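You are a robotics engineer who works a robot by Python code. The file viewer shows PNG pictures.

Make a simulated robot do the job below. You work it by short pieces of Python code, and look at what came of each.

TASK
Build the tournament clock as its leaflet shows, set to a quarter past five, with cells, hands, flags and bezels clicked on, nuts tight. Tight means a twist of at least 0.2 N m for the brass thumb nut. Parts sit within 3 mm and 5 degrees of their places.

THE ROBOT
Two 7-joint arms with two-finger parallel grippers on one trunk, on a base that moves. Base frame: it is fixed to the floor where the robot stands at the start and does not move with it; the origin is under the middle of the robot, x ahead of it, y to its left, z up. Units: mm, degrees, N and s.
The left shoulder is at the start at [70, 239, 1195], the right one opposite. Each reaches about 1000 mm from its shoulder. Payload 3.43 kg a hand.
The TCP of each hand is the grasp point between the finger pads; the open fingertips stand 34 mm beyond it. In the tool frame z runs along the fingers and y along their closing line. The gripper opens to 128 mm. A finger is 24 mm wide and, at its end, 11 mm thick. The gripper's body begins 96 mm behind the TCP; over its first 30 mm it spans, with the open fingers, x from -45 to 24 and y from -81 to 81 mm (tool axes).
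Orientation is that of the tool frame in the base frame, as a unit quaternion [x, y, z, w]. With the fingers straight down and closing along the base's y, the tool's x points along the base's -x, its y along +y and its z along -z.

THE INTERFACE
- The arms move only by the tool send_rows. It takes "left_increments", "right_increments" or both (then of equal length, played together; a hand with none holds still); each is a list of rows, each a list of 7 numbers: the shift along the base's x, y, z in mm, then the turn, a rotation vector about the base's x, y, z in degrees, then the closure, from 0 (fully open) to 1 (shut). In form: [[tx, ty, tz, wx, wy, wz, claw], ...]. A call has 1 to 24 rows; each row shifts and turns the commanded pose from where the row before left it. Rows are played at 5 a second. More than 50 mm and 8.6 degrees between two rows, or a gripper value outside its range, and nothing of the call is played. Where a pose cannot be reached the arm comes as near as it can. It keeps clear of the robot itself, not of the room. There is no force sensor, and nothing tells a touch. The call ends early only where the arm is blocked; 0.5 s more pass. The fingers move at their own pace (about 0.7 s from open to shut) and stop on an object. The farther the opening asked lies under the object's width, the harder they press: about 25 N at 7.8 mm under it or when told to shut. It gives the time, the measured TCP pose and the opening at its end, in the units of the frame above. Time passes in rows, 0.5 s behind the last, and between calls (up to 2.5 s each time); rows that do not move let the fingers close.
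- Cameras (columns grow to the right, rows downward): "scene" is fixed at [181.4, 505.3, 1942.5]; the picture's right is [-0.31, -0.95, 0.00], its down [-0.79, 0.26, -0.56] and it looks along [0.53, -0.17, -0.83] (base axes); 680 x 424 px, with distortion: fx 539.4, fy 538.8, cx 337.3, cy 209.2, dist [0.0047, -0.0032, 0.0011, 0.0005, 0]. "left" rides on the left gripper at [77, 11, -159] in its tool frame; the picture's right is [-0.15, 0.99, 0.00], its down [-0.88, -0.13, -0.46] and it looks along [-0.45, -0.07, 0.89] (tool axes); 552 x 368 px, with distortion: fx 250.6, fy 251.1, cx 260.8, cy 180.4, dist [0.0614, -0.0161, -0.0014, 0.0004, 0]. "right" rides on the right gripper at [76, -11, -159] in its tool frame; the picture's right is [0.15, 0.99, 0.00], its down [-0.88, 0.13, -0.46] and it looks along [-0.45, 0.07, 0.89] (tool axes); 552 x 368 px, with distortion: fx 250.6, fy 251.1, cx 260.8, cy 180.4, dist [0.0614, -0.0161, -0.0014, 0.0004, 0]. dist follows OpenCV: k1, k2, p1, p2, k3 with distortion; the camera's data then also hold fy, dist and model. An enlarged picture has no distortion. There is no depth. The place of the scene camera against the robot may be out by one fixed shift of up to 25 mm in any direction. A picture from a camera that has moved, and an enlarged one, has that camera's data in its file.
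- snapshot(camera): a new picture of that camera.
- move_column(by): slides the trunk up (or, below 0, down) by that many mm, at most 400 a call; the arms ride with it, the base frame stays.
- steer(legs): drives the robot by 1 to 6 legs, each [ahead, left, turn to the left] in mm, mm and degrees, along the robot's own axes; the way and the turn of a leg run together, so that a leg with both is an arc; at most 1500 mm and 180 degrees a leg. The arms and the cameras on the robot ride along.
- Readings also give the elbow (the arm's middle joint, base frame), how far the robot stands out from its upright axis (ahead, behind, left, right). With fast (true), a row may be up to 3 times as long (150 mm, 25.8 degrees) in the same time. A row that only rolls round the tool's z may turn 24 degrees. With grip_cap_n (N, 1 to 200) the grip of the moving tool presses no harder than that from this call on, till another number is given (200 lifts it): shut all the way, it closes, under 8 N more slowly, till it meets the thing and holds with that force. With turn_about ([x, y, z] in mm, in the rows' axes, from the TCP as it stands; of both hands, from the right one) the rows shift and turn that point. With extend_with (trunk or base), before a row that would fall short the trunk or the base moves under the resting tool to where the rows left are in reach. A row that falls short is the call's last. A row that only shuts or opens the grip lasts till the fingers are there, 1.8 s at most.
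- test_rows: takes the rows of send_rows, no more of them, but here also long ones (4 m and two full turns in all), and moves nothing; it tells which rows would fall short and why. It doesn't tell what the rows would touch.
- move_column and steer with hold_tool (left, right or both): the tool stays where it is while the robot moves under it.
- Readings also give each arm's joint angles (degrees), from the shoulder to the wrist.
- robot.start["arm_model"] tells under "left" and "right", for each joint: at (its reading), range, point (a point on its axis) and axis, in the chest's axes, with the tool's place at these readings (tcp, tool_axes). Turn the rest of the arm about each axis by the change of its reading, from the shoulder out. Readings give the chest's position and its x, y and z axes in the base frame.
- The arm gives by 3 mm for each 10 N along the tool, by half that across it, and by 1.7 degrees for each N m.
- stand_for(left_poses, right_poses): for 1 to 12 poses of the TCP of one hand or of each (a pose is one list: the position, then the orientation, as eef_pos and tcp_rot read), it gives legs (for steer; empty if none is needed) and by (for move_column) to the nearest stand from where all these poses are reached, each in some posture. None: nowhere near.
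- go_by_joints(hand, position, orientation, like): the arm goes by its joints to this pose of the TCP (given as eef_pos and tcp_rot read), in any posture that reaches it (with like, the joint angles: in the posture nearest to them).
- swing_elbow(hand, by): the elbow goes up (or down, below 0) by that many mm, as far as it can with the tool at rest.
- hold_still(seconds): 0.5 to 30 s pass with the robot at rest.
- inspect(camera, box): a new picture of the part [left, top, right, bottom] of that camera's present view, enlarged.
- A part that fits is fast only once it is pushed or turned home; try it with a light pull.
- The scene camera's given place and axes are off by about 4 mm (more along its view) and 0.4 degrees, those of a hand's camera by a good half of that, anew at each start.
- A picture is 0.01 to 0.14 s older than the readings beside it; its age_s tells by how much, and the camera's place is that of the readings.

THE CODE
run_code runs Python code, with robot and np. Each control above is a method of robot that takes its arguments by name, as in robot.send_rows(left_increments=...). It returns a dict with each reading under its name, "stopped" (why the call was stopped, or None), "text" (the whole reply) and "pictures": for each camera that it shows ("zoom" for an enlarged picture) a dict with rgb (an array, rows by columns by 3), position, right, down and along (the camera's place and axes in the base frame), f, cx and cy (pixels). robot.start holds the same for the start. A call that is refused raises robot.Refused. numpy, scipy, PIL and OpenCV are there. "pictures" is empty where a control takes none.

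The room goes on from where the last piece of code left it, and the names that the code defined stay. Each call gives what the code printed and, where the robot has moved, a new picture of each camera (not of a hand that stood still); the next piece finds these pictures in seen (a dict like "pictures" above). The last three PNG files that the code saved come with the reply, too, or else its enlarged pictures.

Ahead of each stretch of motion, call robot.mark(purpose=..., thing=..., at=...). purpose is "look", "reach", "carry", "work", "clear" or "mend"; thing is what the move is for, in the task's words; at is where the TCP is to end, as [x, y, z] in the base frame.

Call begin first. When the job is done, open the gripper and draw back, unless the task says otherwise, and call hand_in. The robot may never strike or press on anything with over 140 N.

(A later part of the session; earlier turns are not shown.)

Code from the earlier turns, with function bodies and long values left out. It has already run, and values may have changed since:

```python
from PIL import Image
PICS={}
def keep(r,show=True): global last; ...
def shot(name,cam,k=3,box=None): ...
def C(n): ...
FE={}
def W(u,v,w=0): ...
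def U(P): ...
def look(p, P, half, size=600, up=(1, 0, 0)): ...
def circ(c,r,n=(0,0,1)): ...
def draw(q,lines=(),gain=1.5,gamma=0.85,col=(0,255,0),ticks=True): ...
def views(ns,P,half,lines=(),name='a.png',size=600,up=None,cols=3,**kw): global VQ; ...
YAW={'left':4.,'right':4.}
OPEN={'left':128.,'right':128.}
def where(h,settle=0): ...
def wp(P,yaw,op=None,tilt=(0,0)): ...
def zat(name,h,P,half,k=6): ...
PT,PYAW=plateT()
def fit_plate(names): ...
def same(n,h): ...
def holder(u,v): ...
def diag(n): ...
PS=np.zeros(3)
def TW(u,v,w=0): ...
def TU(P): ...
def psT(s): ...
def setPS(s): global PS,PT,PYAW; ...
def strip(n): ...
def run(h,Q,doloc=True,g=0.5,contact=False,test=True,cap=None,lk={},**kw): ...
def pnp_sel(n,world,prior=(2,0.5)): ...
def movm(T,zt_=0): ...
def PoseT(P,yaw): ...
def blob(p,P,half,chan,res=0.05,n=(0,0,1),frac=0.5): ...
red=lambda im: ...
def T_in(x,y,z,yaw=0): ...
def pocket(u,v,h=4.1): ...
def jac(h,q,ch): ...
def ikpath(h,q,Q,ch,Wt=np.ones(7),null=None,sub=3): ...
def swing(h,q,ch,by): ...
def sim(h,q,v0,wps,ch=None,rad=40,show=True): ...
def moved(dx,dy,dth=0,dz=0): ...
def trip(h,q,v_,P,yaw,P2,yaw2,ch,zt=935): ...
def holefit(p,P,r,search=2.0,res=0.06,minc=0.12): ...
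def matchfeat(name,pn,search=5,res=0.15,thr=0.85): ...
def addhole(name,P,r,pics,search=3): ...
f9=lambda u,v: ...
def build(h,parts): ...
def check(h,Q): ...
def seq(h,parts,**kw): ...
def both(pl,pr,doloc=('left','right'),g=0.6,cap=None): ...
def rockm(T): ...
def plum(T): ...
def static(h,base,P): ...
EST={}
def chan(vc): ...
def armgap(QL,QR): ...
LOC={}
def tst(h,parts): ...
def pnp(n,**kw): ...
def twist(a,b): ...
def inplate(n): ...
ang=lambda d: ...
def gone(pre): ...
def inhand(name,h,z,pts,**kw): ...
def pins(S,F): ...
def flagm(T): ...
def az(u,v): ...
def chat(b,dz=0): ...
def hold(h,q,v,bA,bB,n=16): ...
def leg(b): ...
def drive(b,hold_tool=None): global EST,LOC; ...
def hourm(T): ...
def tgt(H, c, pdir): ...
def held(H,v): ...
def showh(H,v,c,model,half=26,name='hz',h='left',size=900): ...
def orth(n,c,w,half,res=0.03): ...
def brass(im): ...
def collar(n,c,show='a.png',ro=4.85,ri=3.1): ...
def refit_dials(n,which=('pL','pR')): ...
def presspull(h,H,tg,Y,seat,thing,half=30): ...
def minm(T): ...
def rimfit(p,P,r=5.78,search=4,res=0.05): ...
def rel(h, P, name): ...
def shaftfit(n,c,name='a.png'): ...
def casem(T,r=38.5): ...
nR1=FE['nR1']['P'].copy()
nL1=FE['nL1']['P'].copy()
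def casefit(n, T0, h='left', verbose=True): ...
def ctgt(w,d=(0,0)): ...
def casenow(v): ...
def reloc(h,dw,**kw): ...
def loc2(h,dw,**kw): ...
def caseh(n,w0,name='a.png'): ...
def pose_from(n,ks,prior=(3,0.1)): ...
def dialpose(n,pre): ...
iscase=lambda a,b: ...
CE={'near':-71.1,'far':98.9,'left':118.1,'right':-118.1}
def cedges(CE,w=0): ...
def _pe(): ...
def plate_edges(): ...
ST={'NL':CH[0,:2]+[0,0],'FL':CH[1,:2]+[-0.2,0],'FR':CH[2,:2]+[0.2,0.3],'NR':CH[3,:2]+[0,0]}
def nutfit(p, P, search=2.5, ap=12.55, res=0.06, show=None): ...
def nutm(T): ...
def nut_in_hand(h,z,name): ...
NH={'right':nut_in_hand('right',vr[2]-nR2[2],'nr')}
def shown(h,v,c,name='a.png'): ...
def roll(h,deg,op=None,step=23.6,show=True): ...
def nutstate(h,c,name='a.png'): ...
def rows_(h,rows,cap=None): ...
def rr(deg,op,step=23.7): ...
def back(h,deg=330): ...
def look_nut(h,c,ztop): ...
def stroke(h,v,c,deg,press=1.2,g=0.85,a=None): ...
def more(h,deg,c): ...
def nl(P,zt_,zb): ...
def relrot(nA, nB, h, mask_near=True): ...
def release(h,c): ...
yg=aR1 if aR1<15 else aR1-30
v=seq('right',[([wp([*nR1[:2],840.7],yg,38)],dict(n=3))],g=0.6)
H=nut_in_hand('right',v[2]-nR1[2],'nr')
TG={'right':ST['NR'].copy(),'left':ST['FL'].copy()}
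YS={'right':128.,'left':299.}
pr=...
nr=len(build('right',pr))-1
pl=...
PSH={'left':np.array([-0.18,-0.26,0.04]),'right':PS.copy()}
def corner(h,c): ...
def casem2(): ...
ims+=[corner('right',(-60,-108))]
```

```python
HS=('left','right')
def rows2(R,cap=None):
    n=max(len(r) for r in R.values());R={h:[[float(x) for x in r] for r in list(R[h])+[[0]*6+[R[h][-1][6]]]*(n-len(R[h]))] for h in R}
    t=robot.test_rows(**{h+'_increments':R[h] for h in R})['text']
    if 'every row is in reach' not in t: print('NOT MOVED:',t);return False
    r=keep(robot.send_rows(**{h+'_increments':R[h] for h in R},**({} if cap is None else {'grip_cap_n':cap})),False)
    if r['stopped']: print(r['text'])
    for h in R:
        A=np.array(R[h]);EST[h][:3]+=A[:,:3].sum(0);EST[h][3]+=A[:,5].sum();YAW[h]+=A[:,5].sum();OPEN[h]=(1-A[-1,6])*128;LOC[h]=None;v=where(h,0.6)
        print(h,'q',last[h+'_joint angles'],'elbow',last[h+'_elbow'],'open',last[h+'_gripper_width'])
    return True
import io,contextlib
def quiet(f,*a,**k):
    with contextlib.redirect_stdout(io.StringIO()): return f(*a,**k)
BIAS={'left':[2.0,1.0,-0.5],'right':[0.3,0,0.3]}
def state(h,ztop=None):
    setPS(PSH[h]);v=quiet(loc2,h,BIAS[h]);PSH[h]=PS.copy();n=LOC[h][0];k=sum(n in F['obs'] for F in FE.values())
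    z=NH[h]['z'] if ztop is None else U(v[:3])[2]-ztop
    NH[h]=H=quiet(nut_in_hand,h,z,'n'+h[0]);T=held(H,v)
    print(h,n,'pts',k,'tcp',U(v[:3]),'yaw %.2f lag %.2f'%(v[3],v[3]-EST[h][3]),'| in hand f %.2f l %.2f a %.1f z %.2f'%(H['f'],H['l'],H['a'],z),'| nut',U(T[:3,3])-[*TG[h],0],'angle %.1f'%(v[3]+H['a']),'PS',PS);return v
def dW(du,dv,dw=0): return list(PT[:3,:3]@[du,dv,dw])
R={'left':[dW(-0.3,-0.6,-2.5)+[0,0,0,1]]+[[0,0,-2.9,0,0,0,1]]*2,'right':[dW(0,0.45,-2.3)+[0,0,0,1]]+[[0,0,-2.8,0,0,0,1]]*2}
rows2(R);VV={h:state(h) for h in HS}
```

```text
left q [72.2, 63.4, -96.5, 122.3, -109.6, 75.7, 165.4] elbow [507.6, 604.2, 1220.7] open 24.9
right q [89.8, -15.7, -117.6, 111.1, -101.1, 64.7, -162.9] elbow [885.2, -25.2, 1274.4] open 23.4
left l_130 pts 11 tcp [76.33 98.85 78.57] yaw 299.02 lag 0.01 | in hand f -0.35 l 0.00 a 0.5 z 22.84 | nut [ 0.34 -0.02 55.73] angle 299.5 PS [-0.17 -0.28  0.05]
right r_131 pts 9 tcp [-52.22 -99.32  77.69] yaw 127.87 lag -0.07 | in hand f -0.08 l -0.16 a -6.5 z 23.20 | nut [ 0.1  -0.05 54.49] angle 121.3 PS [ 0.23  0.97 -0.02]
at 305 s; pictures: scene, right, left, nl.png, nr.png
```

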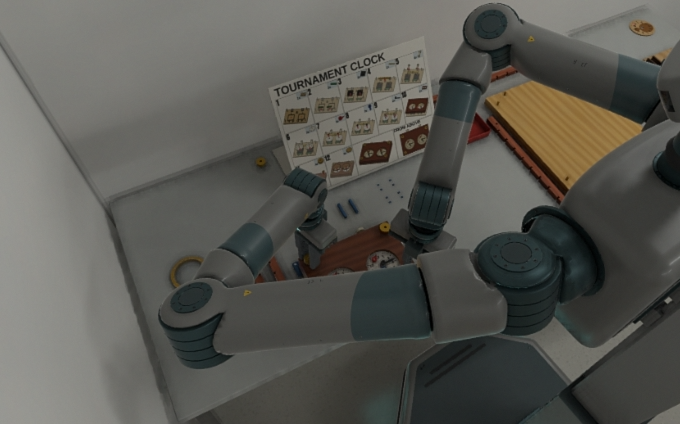

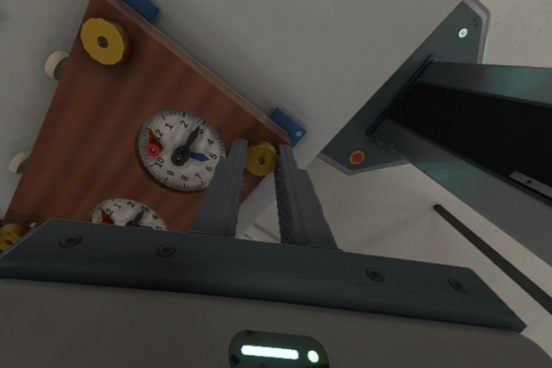

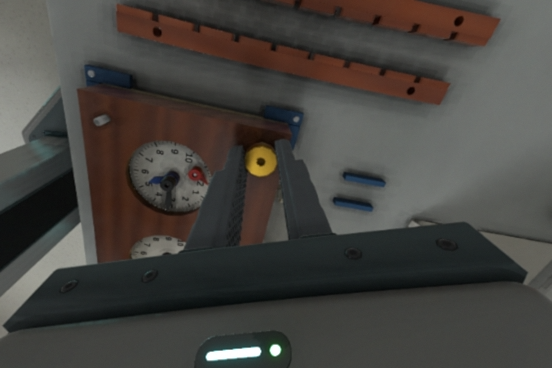

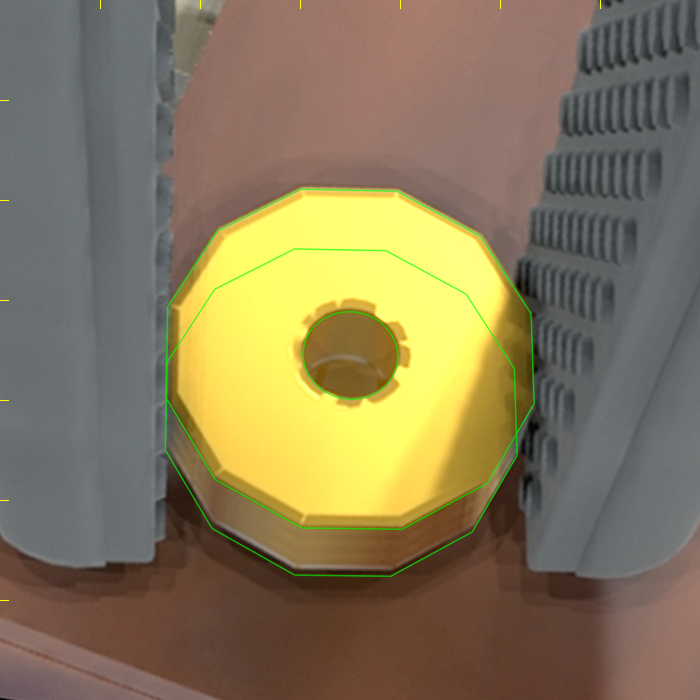

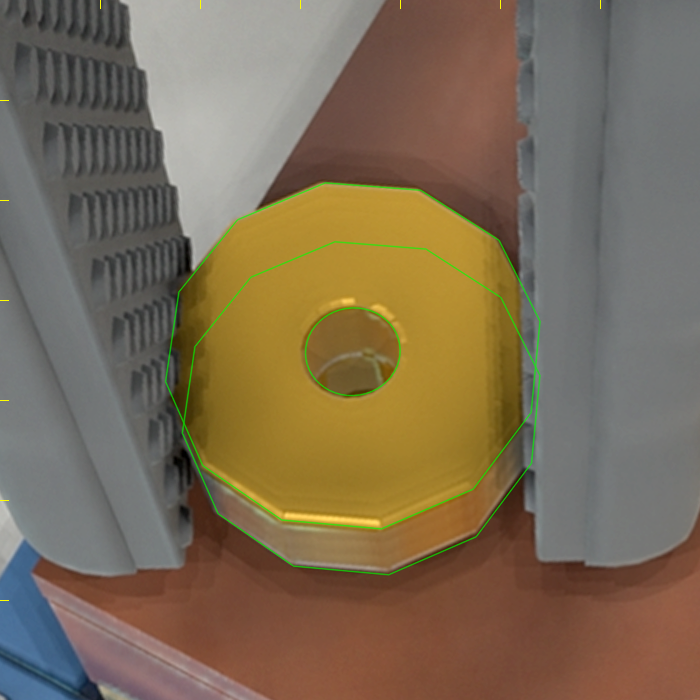

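```python
def Qof(h,rows):
    Q=[np.r_[EST[h][:6],OPEN[h]]]
    for r in rows: q=Q[-1].copy();q[:3]+=r[:3];q[3]+=r[5];Q.append(q)
    return np.array(Q)
z0=[[0,0,0,0,0,0,1]]
for k in (0,2,3):
    R={'left':[[0,0,-8/3,0,0,0,1]]*3+z0*k+rr(-330,0),'right':[[0,0,-6.8/3,0,0,0,1]]*3+rr(-330,0)+z0*k}
    print(k,armgap(Qof('left',R['left']),Qof('right',R['right'])),robot.test_rows(left_increments=R['left'],right_increments=R['right'])['text'][:300])
```

```text
0 [ 68.  68.  68.  96. 124. 122.  92.  66.  60.  78.  77.  40.  -4.  29.  76.  83.  62.] every row is in reach
2 [ 68.  68.  68.  80.  98. 104. 104.  95.  70.  65.  81.  58.  44.   5.  34.  55.  76.  70.  62.] every row is in reach
3 [68. 68. 68. 80. 98. 94. 88. 96. 86. 73. 78. 55. 48. 30. 25. 49. 49. 76. 70. 62.] every row is in reach
at 305 s; pictures: scene
```

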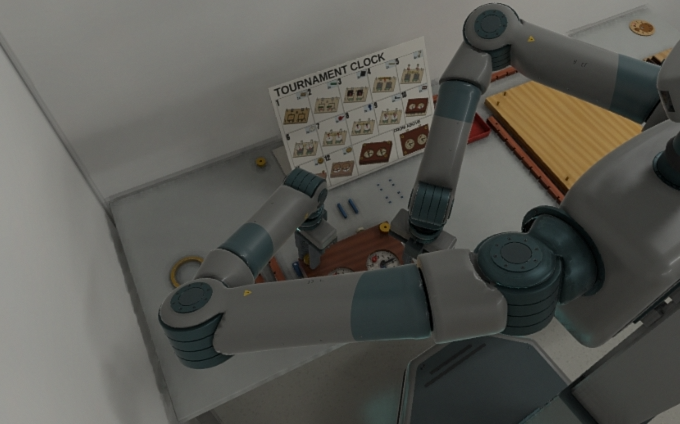

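```python
robot.mark(purpose='work',thing='brass thumb nut',at=list(W(*TG['right'],68)))
A0={h:VV[h][3]+NH[h]['a'] for h in HS};TURN={h:0. for h in HS}
R={'left':[[0,0,-8/3,0,0,0,1]]*3+z0*3+rr(-331,0),'right':[[0,0,-6.8/2,0,0,0,1]]*2+z0+rr(-331,0)}
def count(h,v,cmd):
    a=v[3]+NH[h]['a'];d=(A0[h]-a);d=cmd+((d-cmd+15)%30-15);TURN[h]+=d;A0[h]=a;print('   ',h,'turned %.1f of %.1f, total %.0f'%(d,cmd,TURN[h]))
rows2(R);VV={h:state(h) for h in HS}
for h in HS: count(h,VV[h],331)
```

```text
left q [94.5, 58.6, -126.6, 121.5, -106.6, 61.4, -160.7] elbow [548.9, 594.4, 1291.0] open 24.9
right q [48.0, -7.4, -85.0, 110.3, -128.1, 112.3, 146.7] elbow [813.2, -104.6, 1014.2] open 23.3
left l_132 pts 14 tcp [76.15 99.52 73.22] yaw -31.53 lag 0.45 | in hand f -0.24 l 0.03 a 1.0 z 22.84 | nut [ 0.04  0.49 50.38] angle -30.5 PS [-0.11 -0.56 -0.06]
right r_133 pts 14 tcp [-52.34 -98.97  72.19] yaw -203.01 lag 0.06 | in hand f -0.14 l -0.14 a -6.3 z 23.20 | nut [ 0.05  0.13 48.99] angle -209.3 PS [-0.03  0.28  0.02]
    left turned 330.0 of 331.0, total 330
    right turned 330.6 of 331.0, total 331
at 310 s; pictures: scene, right, left, nl.png, nr.png
```

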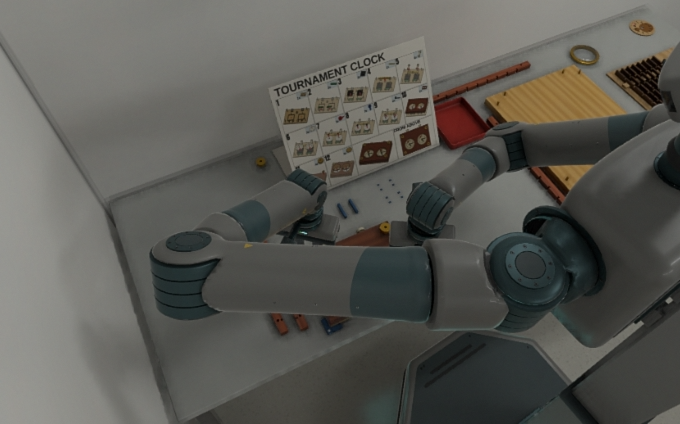

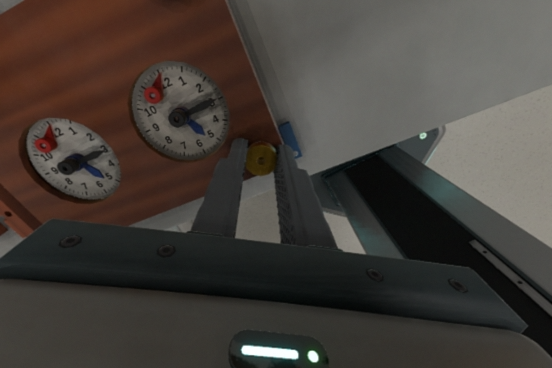

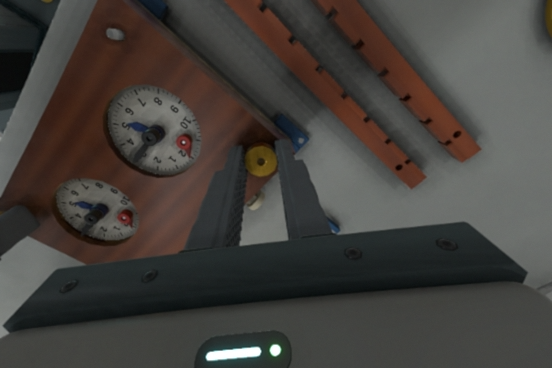

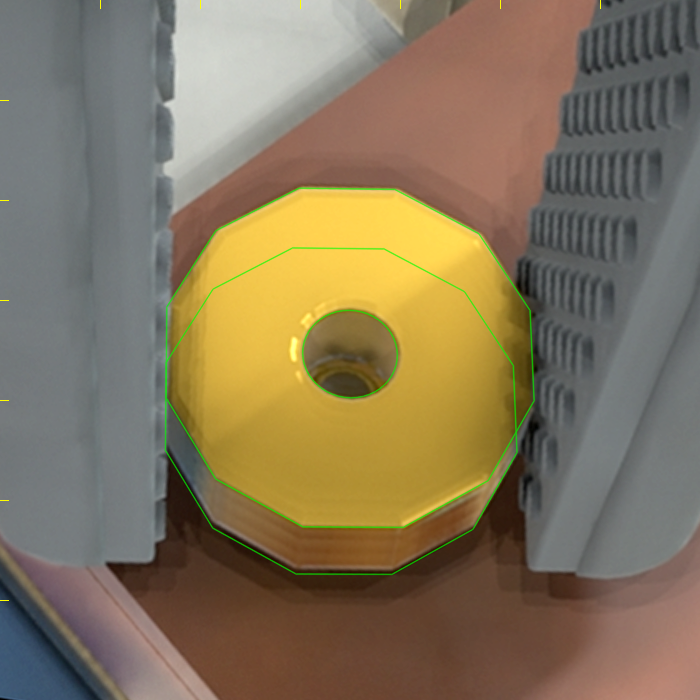

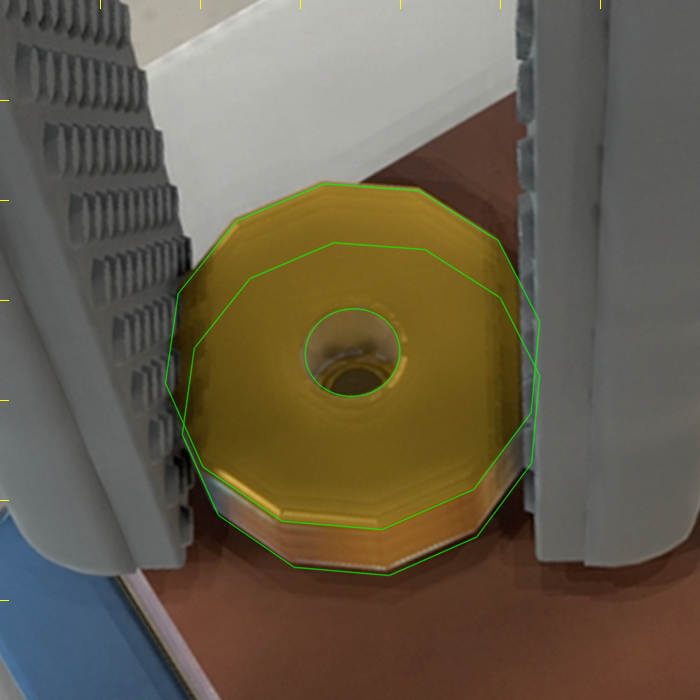

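```python
import inspect
o33=1-33/128
def still(n,g): return [[0,0,0,0,0,0,g]]*n
for lagL,lagR in ((3,0),(0,3),(0,0),(0,2),(2,0)):
    RL=still(1+lagL,o33)+rr(331,33);RR=still(1+lagR,o33)+rr(331,33)
    print(lagL,lagR,armgap(Qof('left',RL),Qof('right',RR)))
```

```text
3 0 [61. 72. 69. 45. 48. 40. 42. 44. 46. 82. 81. 92. 88. 78. 86. 97. 82. 68.]
0 3 [61. 69. 77. 50. 49. 26. 29. 48. 54. 78. 73. 86. 96. 88. 94. 98. 80. 68.]
0 0 [ 61.  82.  76.  31.  -4.  38.  77.  78.  60.  66.  92. 122. 124.  96.  68.]
0 2 [ 61.  69.  77.  55.  36.   5.  42.  57.  82.  65.  70.  94. 104. 104.  98.  80.  68.]
2 0 [61. 72. 69. 48. 42. 15. 48. 47. 71. 71. 75. 96. 93. 92. 97. 82. 68.]
at 310 s; pictures: none, as the robot has not moved
```

```python
robot.mark(purpose='work',thing='brass thumb nut',at=[758,394,882])
def rollback(deg=331,up=(1.0,1.0)):
    RL=still(4,o33)+rr(deg,33);RR=still(1,o33)+rr(deg,33)
    print(armgap(Qof('left',RL),Qof('right',RR)))
    return rows2({'left':RL,'right':RR})
rollback()
vl=state('left',49.7);vr=state('right',49.3)
views([LOC['left'][0]],W(*TG['left'],49),30,size=500,name='a.png')
```

```text
[61. 72. 69. 45. 48. 40. 42. 44. 46. 82. 81. 92. 88. 78. 86. 97. 82. 68.]
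left q [71.4, 63.1, -97.0, 121.5, -110.3, 74.6, 165.5] elbow [510.5, 599.5, 1219.6] open 33.0
right q [89.0, -15.9, -118.5, 110.3, -101.5, 64.2, -163.3] elbow [881.3, -22.0, 1270.4] open 33.3
left l_134 pts 11 tcp [76.08 99.09 70.63] yaw 299.24 lag 0.23 | in hand f -0.44 l 0.08 a -0.4 z 20.93 | nut [ 0.13  0.24 49.7 ] angle 298.8 PS [-0.13 -0.63 -0.02]
right r_135 pts 7 tcp [-52.47 -98.72  70.48] yaw 127.86 lag -0.08 | in hand f -0.90 l -0.19 a -7.4 z 21.18 | nut [ 0.26 -0.22 49.3 ] angle 120.5 PS [ 0.15  0.63 -0.09]
at 315 s; pictures: scene, right, left, nl.png, nr.png, a.png
```

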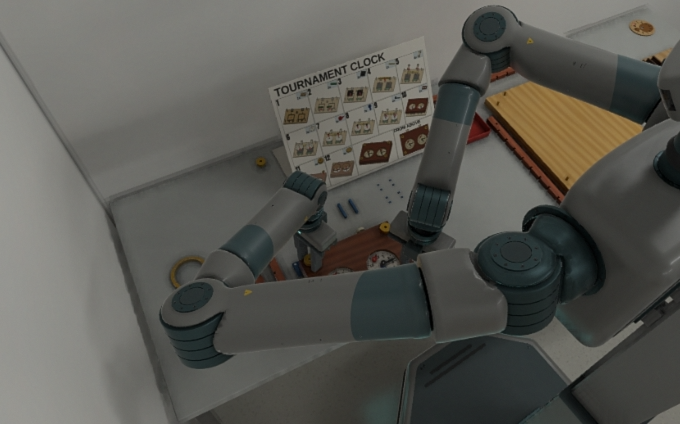

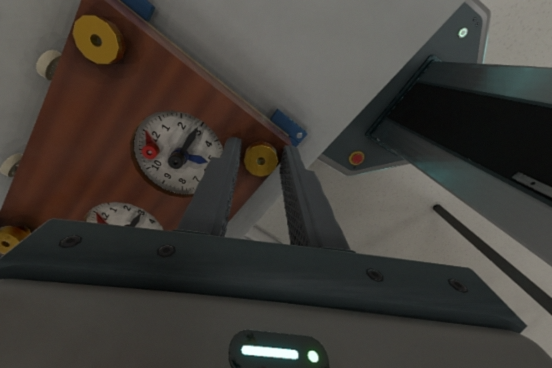

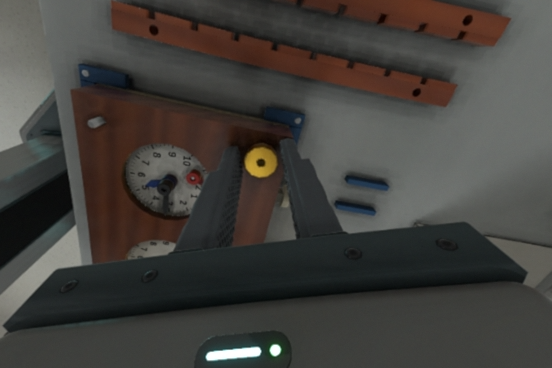

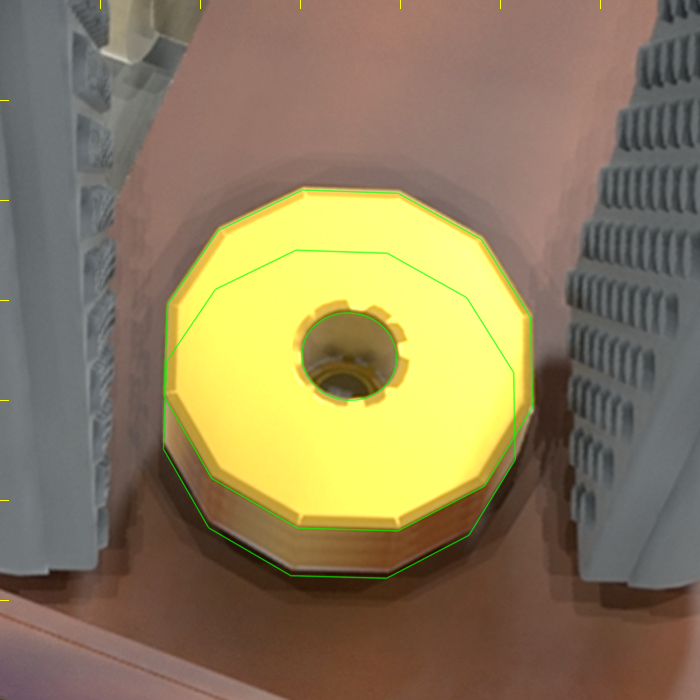

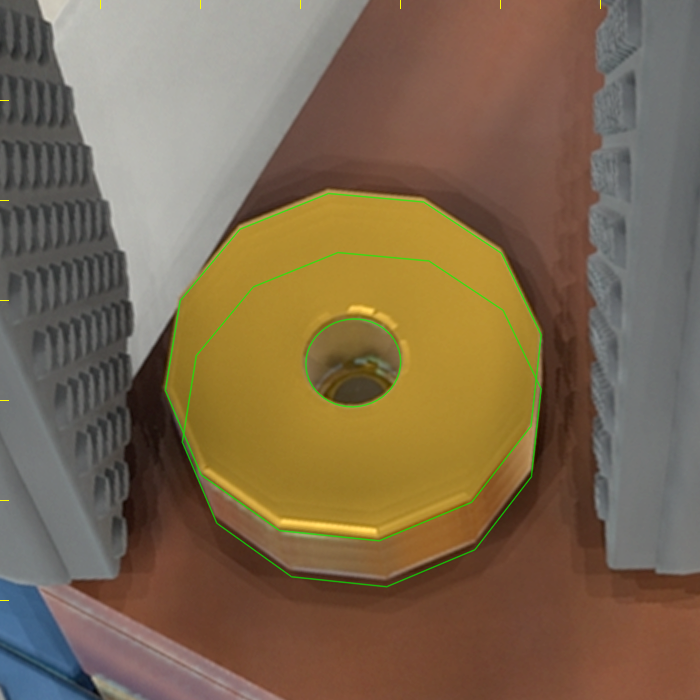

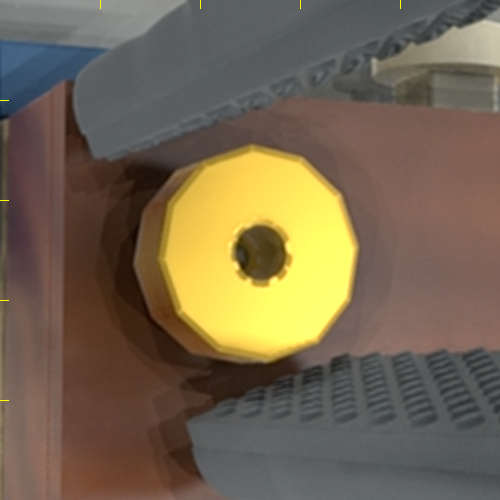

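```python
def srows(h,v,deg,press=1.0,g=0.85):
    H=NH[h];a=H['a']
    if a>8: a-=30
    T=held(H,v);d=(T[:3,3]-v[:3])*g;d[2]=0;rows=[]
    if np.linalg.norm(d)>0.6 or abs(a)>2.5:
        a1=float(np.clip(a,-8.4,8.4))
        rows+=[[d[0],d[1],0,0,0,a1,o33]]+([[0,0,0,0,0,a-a1,o33]] if abs(a-a1)>0.5 else [])+[[0,0,0,0,0,0,o33]]
    pre=rows+[[0,0,0,0,0,0,1],[0,0,-press,0,0,0,1]]
    A0[h]=v[3]+H['a']
    return pre,rr(-deg,0)
def dual(vl,vr,dl,dr,press=1.0):
    pl,sl=srows('left',vl,dl,press);pr,sr=srows('right',vr,dr,press)
    best=None
    for lag in (3,4,2,-3,-4):
        k=len(pr)+lag-len(pl)
        RL=(still(k,o33) if k>0 else [])+pl+sl;RR=(still(-k,o33) if k<0 else [])+pr+sr
        g=armgap(Qof('left',RL),Qof('right',RR));print('lag',lag,'min gap',g.min(),'rows',len(RL),len(RR))
        if g.min()>=30 and max(len(RL),len(RR))<=24: best=(RL,RR);break
    if best is None: print('NOT MOVED');return False
    return rows2({'left':best[0],'right':best[1]},cap=25)
if dual(vl,vr,331,331):
    vl=state('left');count('left',vl,331);vr=state('right');count('right',vr,331)
```

```text
lag 3 min gap 30.0 rows 21 18
left q [94.0, 58.6, -126.6, 121.4, -107.2, 60.9, -160.7] elbow [549.5, 597.4, 1289.0] open 23.3
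right q [47.0, -7.1, -84.4, 110.4, -129.0, 112.6, 153.2] elbow [810.3, -103.5, 1008.6] open 23.3
left l_136 pts 14 tcp [76.16 99.48 69.74] yaw -31.81 lag 0.18 | in hand f -0.26 l 0.00 a -5.7 z 20.93 | nut [ 0.09  0.38 48.8 ] angle -37.5 PS [-0.07 -0.64 -0.04]
    left turned 336.3 of 331.0, total 666
right r_137 pts 13 tcp [-52.12 -99.22  69.87] yaw -210.55 lag -0.14 | in hand f 0.04 l -0.27 a 6.7 z 21.18 | nut [ 0.15  0.2  48.69] angle -203.8 PS [ 0.13  0.64 -0.09]
    right turned 324.3 of 331.0, total 655
at 320 s; pictures: scene, right, left, nl.png, nr.png
```

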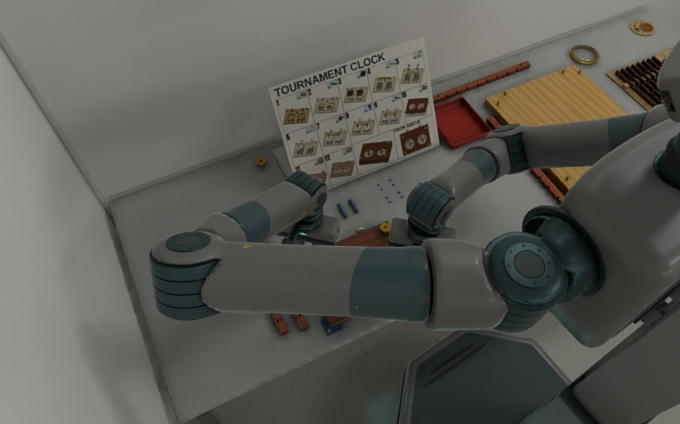

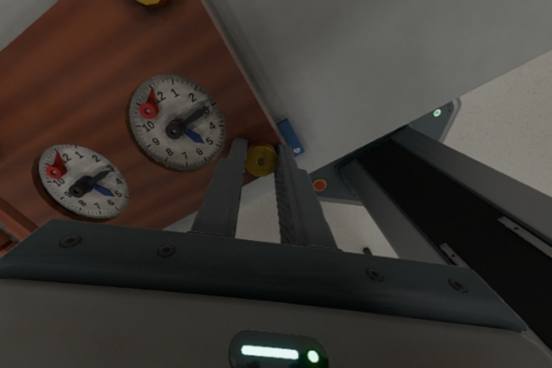

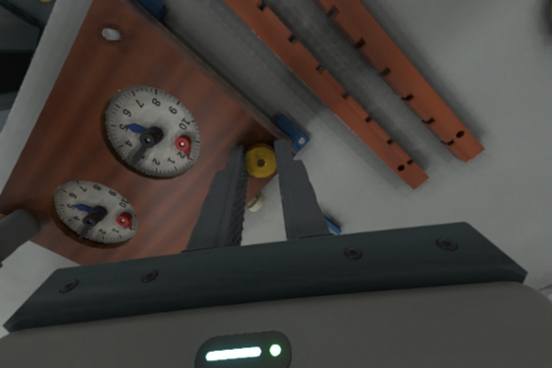

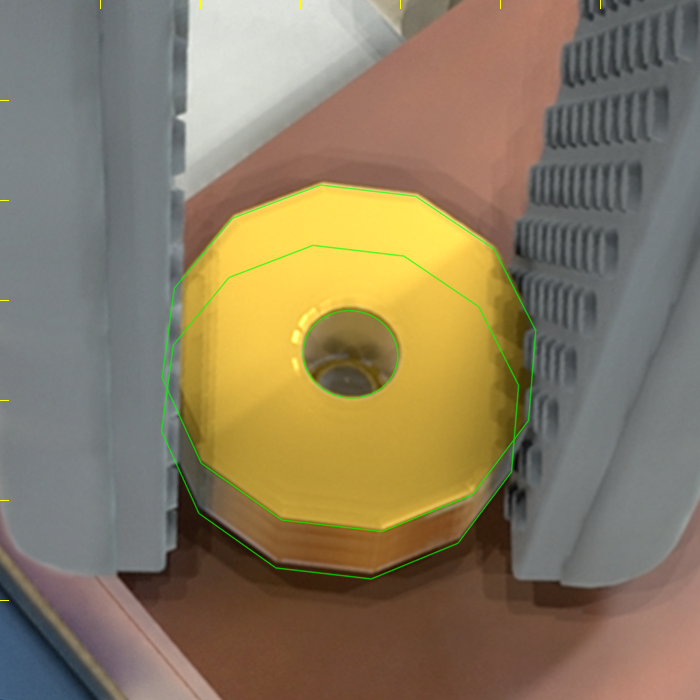

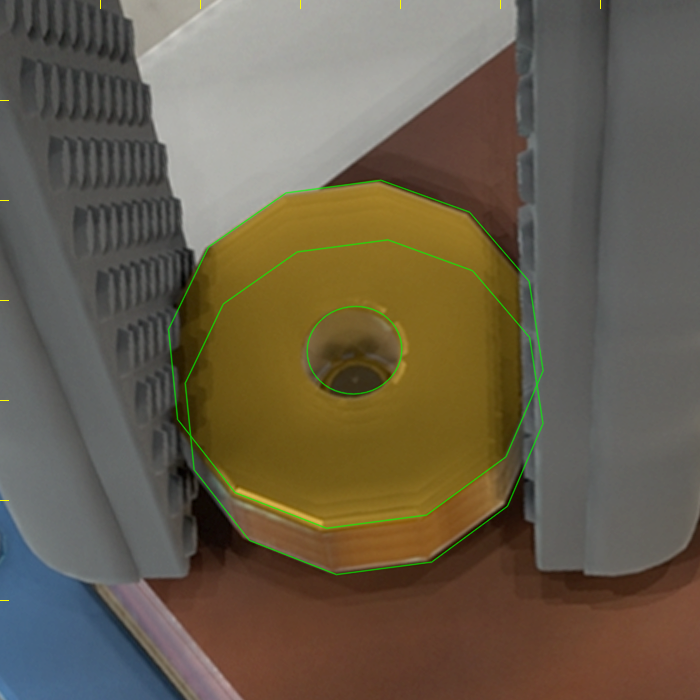

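```python
def rollback2(dl,dr):
    best=None
    for lag in (3,4,-4,-3):
        RL=still(1+max(lag,0),o33)+rr(dl,33);RR=still(1+max(-lag,0),o33)+rr(dr,33)
        g=armgap(Qof('left',RL),Qof('right',RR));print('lag',lag,g.min())
        if g.min()>=30: best=(RL,RR);break
    if best is None: print('NOT MOVED');return False
    return rows2({'left':best[0],'right':best[1]})
# roll back so that the pads land on flats
def flatback(h,v,want):
    a=v[3]+NH[h]['a'];y=a+np.round((want-a)/30)*30;return y-v[3]
print(flatback('left',vl,298),flatback('right',vr,128))
dl=flatback('left',vl,296);dr=flatback('right',vr,126)
if rollback2(dl,dr):
    vl=state('left',48.75);vr=state('right',48.65)
```

```text
324.3438185569186 336.725531062435
lag 3 25.0
lag 4 40.0
left q [72.7, 63.0, -98.4, 121.5, -110.0, 74.3, 159.0] elbow [512.1, 601.9, 1220.4] open 33.0
right q [89.6, -15.9, -118.5, 110.5, -100.9, 63.9, -161.9] elbow [882.4, -21.8, 1269.6] open 33.3
left l_138 pts 10 tcp [76.48 99.42 69.45] yaw 292.57 lag 0.21 | in hand f -0.16 l -0.41 a -0.5 z 20.70 | nut [ 0.13  0.23 48.75] angle 292.1 PS [-0.1  -0.73  0.  ]
right r_139 pts 6 tcp [-51.75 -99.87  69.66] yaw 126.38 lag 0.07 | in hand f 0.43 l -0.14 a -0.4 z 21.01 | nut [ 0.29 -0.28 48.65] angle 126.0 PS [ 0.21  0.56 -0.08]
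at 325 s; pictures: scene, right, left, nl.png, nr.png
```

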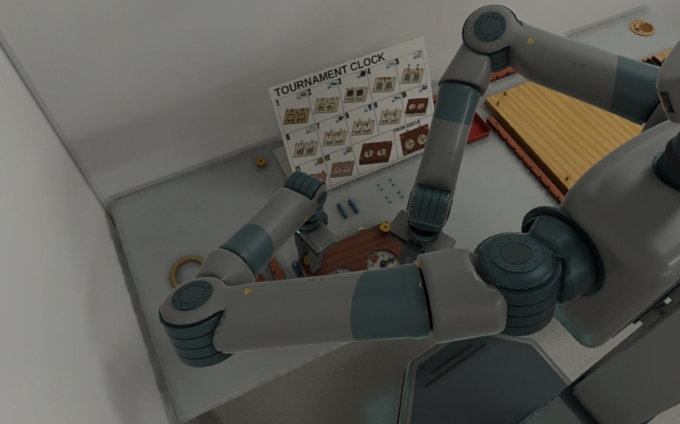

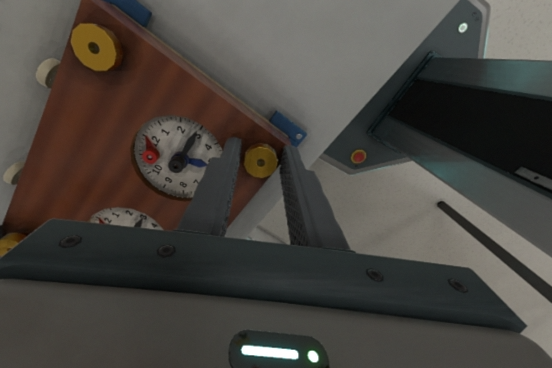

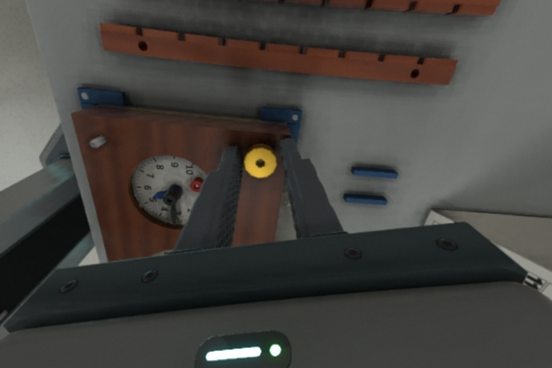

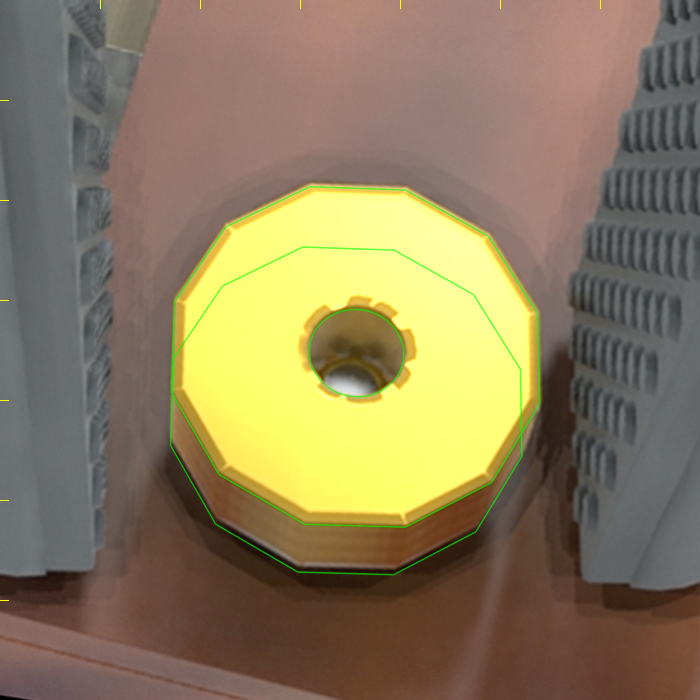

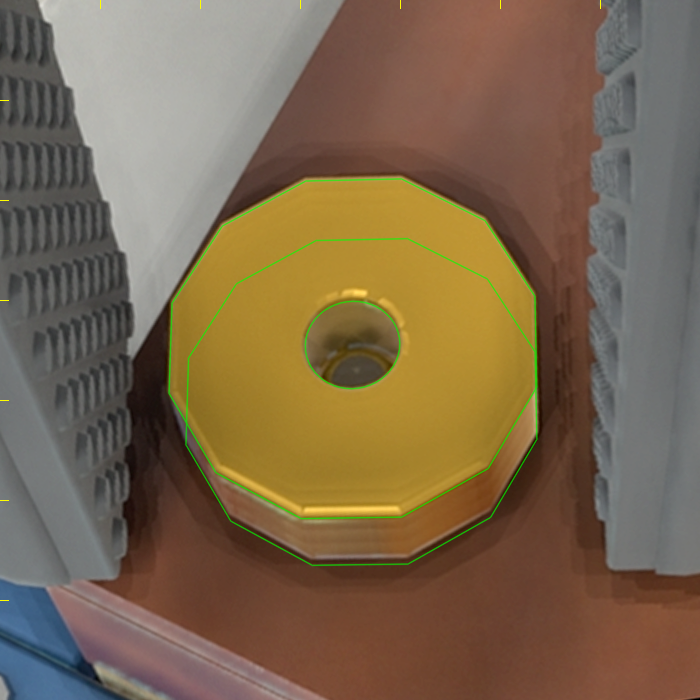

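```python
if dual(vl,vr,328,331):
    vl=state('left');count('left',vl,328);vr=state('right');count('right',vr,331)
    zl=U(held(NH['left'],vl)[:3,3])[2];zr=U(held(NH['right'],vr)[:3,3])[2]
    ok=abs(vl[3]-EST['left'][3])<0.5 and abs(vr[3]-EST['right'][3])<0.5
    dl=flatback('left',vl,286);dr=flatback('right',vr,119);print(dl,dr,ok)
```

```text
lag 3 min gap 23.0 rows 19 16
lag 4 min gap 38.0 rows 20 16
left q [94.2, 58.1, -127.4, 121.1, -107.2, 60.6, -164.0] elbow [550.0, 597.2, 1292.9] open 23.4
right q [48.5, -6.9, -85.7, 110.2, -127.7, 110.9, 148.7] elbow [814.6, -108.2, 1016.8] open 25.2
left l_140 pts 14 tcp [76.05 99.72 68.46] yaw -35.38 lag 0.27 | in hand f 0.44 l -0.03 a 6.1 z 20.70 | nut [ 0.38  0.22 47.76] angle -29.3 PS [-0.   -0.86 -0.03]
    left turned 321.4 of 328.0, total 988
right r_141 pts 14 tcp [-51.49 -99.55  68.92] yaw -204.93 lag -0.24 | in hand f 0.31 l -0.21 a -0.2 z 21.01 | nut [ 0.46 -0.03 47.91] angle -205.1 PS [-0.09 -0.15  0.03]
    right turned 331.1 of 331.0, total 986
336.1199337651969 329.8492393208901 True
at 330 s; pictures: scene, right, left, nl.png, nr.png
```

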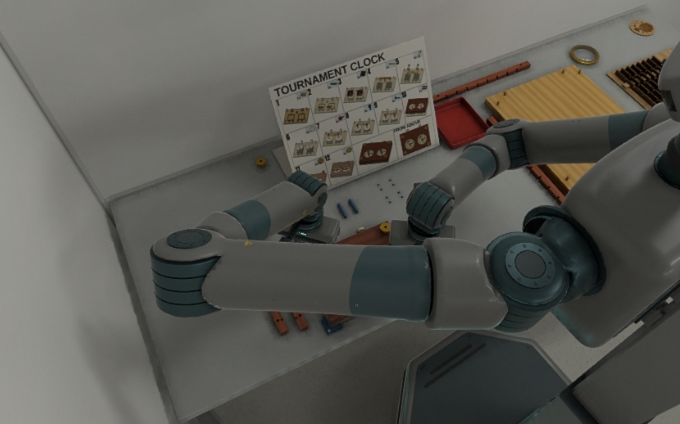

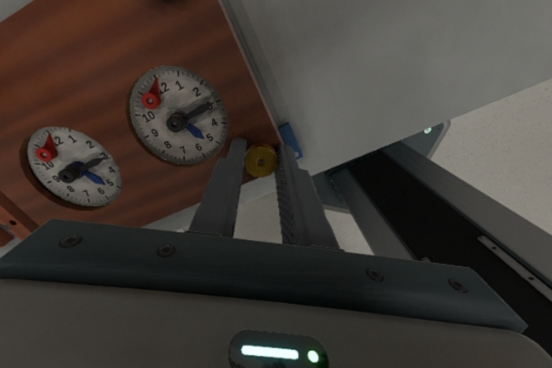

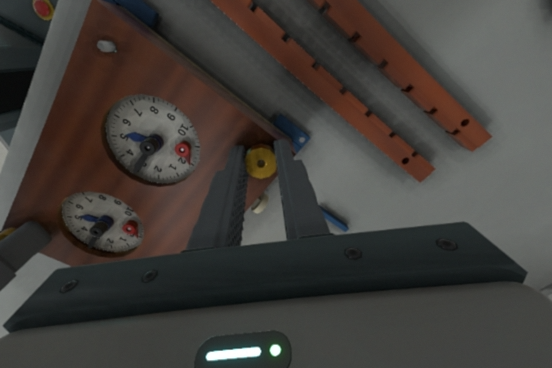

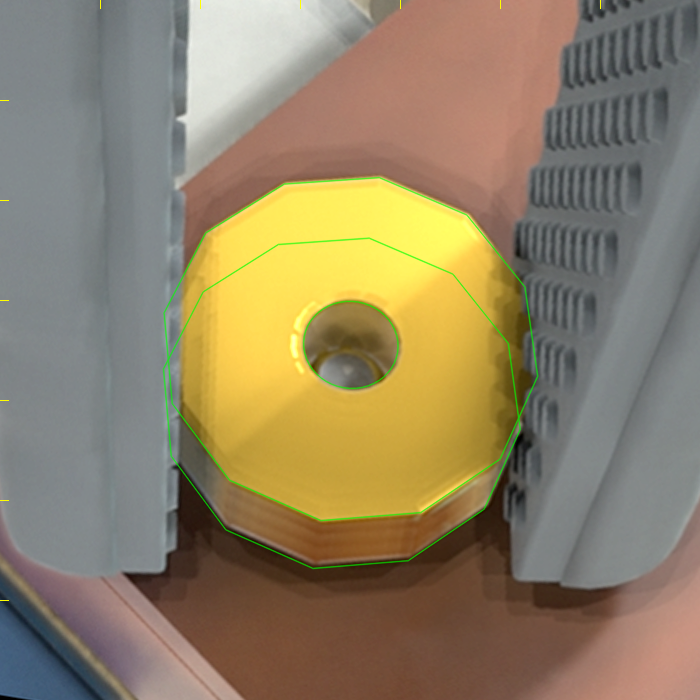

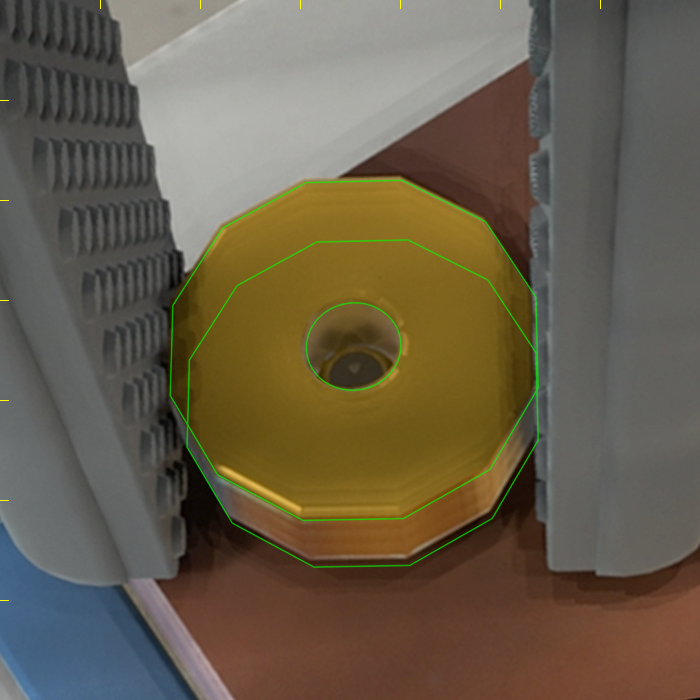

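```python
if rollback2(dl,dr):
    vl=state('left',47.8);vr=state('right',47.8)
```

```text
lag 3 40.0
left q [71.1, 62.9, -97.1, 121.6, -111.1, 74.8, 167.4] elbow [510.8, 600.5, 1216.2] open 33.0
right q [89.7, -16.2, -119.2, 110.2, -101.1, 63.1, -160.7] elbow [880.9, -20.8, 1272.3] open 33.0
left l_142 pts 11 tcp [76.06 99.11 68.13] yaw 300.69 lag 0.21 | in hand f -0.13 l 0.06 a -0.1 z 20.33 | nut [ 0.23  0.14 47.8 ] angle 300.6 PS [-0.03 -0.84  0.01]
right r_143 pts 6 tcp [-51.58 -99.62  68.73] yaw 125.40 lag 0.24 | in hand f 0.18 l 0.14 a -1.4 z 20.93 | nut [ 0.34 -0.34 47.8 ] angle 124.0 PS [ 0.12  0.49 -0.05]
at 334 s; pictures: scene, right, left, nl.png, nr.png
```

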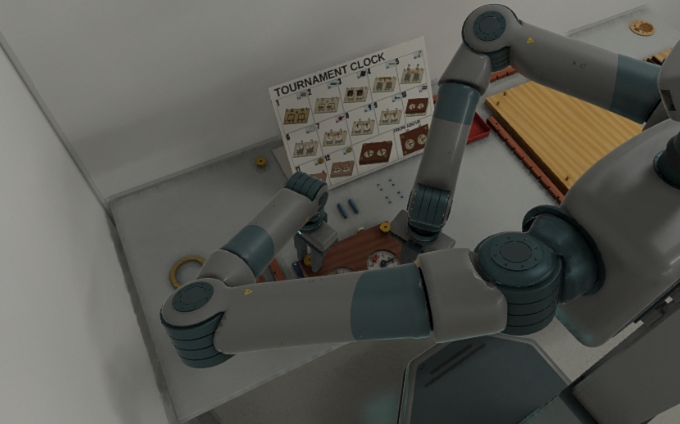

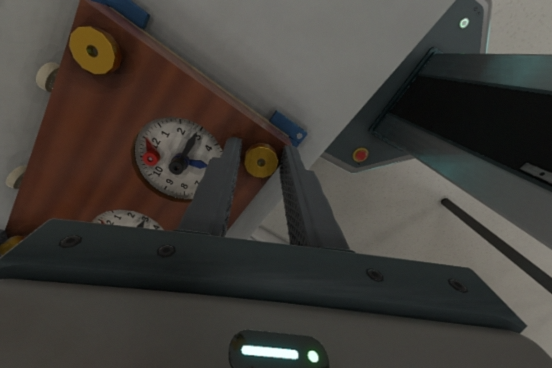

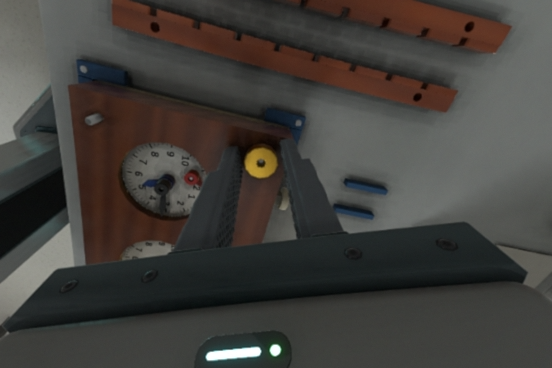

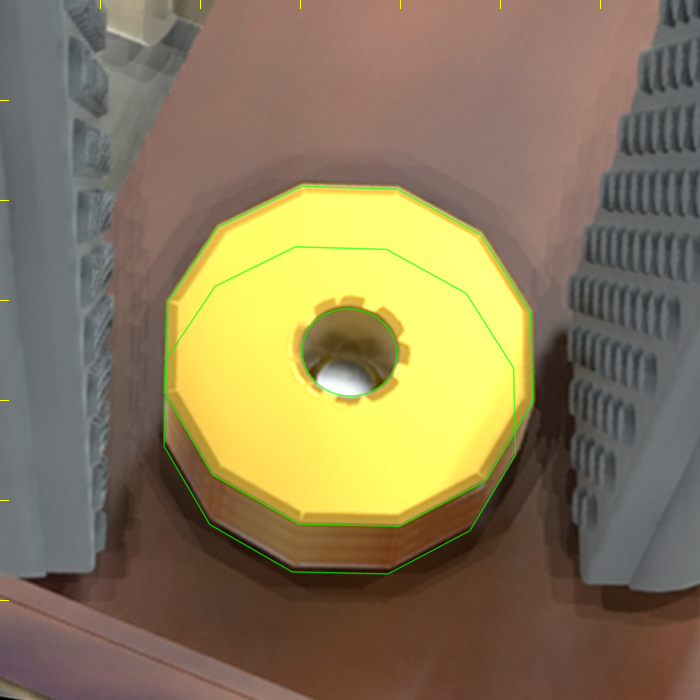

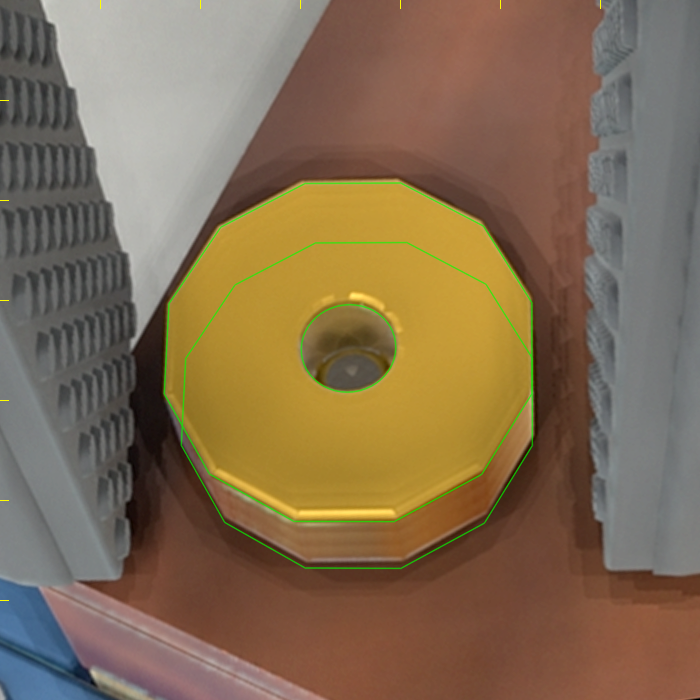

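```python
if dual(vl,vr,331,331):
    vl=state('left');count('left',vl,331);vr=state('right');count('right',vr,331)
```

```text
lag 3 min gap 30.0 rows 19 16
left q [93.6, 58.2, -126.9, 121.1, -107.6, 60.7, -158.8] elbow [550.4, 597.4, 1291.9] open 24.9
right q [48.8, -6.9, -86.3, 109.9, -127.6, 110.6, 149.7] elbow [814.4, -103.8, 1020.0] open 23.3
left l_144 pts 14 tcp [76.39 99.32 67.25] yaw -30.24 lag 0.29 | in hand f -0.17 l -0.04 a 0.4 z 20.33 | nut [ 0.31  0.22 46.92] angle -29.9 PS [-0.05 -0.88 -0.  ]
    left turned 330.5 of 331.0, total 1318
right r_145 pts 14 tcp [-51.41 -99.63  67.91] yaw -205.64 lag 0.20 | in hand f 1.18 l -0.26 a -6.7 z 20.93 | nut [-0.08  0.32 46.97] angle -212.3 PS [-0.15 -0.19  0.05]
    right turned 336.4 of 331.0, total 1322
at 339 s; pictures: scene, right, left, nl.png, nr.png
```

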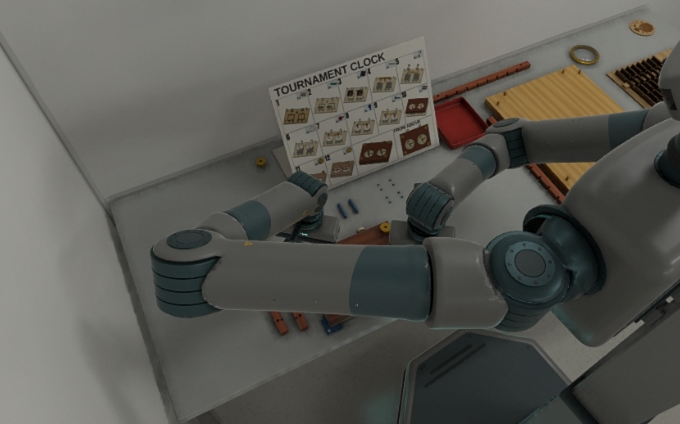

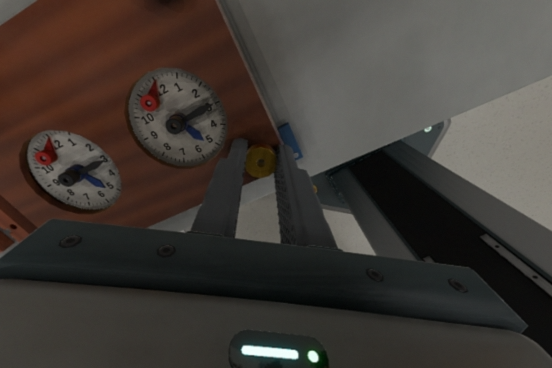

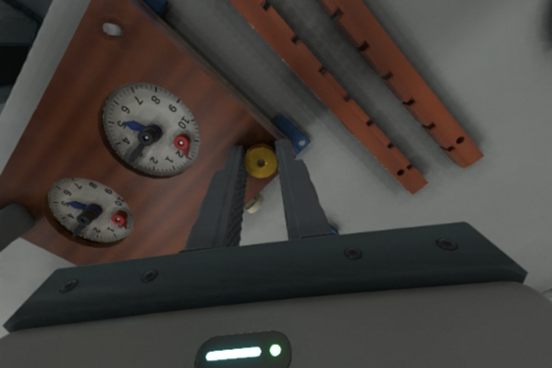

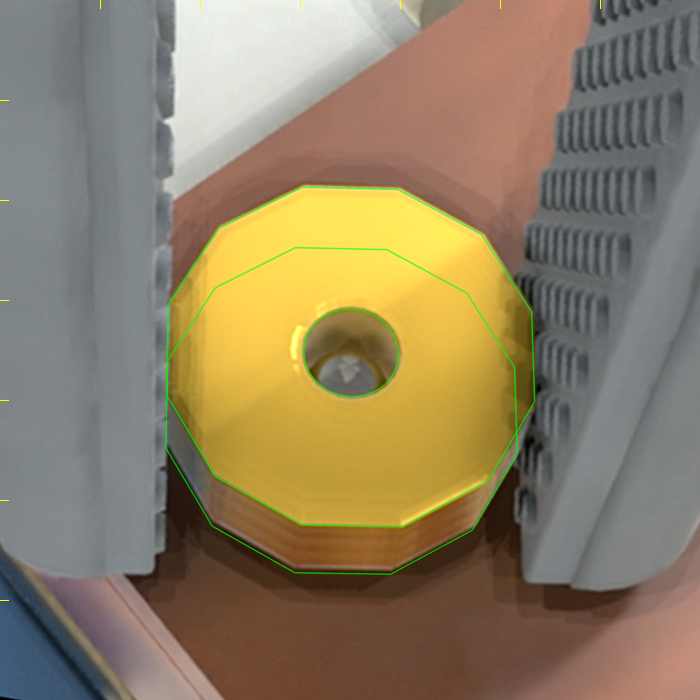

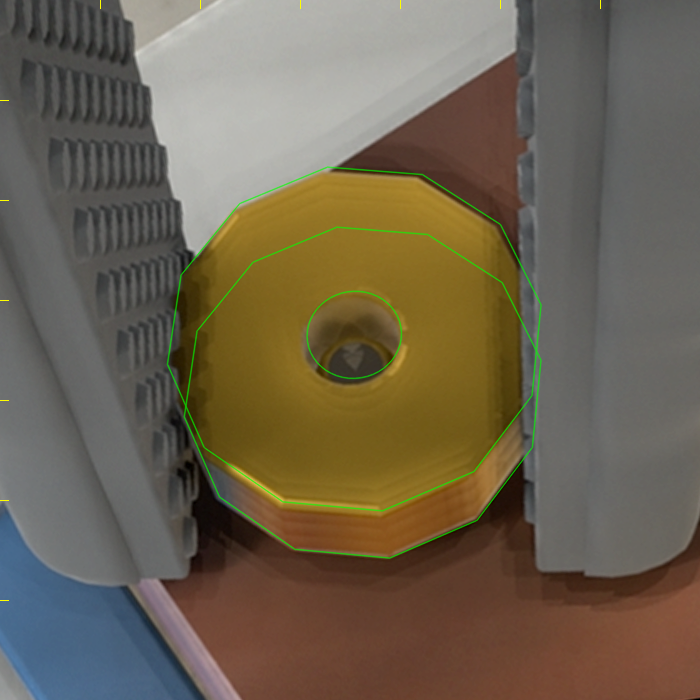

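```python
shot('sN','scene',6,[230,70,345,200])
from PIL import Image
im=PICS['sN']['rgb'];print(im.shape)
Image.fromarray(np.clip((im/255.)**0.7*1.5*255,0,255).astype(np.uint8)).save('a.png')
print([k for k in PICS.keys() if not k[0:2] in('l_','r_')])
```

```text
(781, 698, 3)
['L0', 'R0', 'L0f', 'R0f', 'S1', 'L1', 'R1', 'S1z', 'R1z', 'L1z', 'S1p', 'R2', 'R2z', 't', 'R3', 't2', 't3', 'S2', 'F2a', 'N1a', 'N2a', 'S3', 'S4', 'S5', 'S6', 'M1a', 'H1a', 'N3a', 'B1a', 'mvR_a', 'mvL_a', 'mvR_b', 'mvL_b', 'mvL_c', 'mvR_c', 'mv_d', 'mv_e', 'fz', 'fz2', 'fz3', 'f2h', 'f2g', 'S7', 'Rfar', 'S8', 'S9', 'm2a', 'h2s', 'h2l', 'wr', 'h2h', 'h2i', 'h2g', 'hz', 'dR', 'cL', 'h1h', 'B1b', 'B1c', 'h1g', 'cR', 'm1h', 'm2h', 'm1i', 'm2i', 'mgleft', 'mgright', 'sNL', 'sFL', 'csS', 'lfS', 'S10', 'nh', 'cz', 'cg1', 'cg2', 'S11', 's1', 's2', 'ch0', 'ch1', 'ch2', 'ch3', 'S12', 'cz2', 'dl', 'st0', 'st1', 'st2', 'st3', 'nr', 'nl', 'nz', 'k1', 'nr_prev', 'q1', 'q2', 'q3', 'kleft', 'kright', 'sN']
at 339 s; pictures: a.png
```

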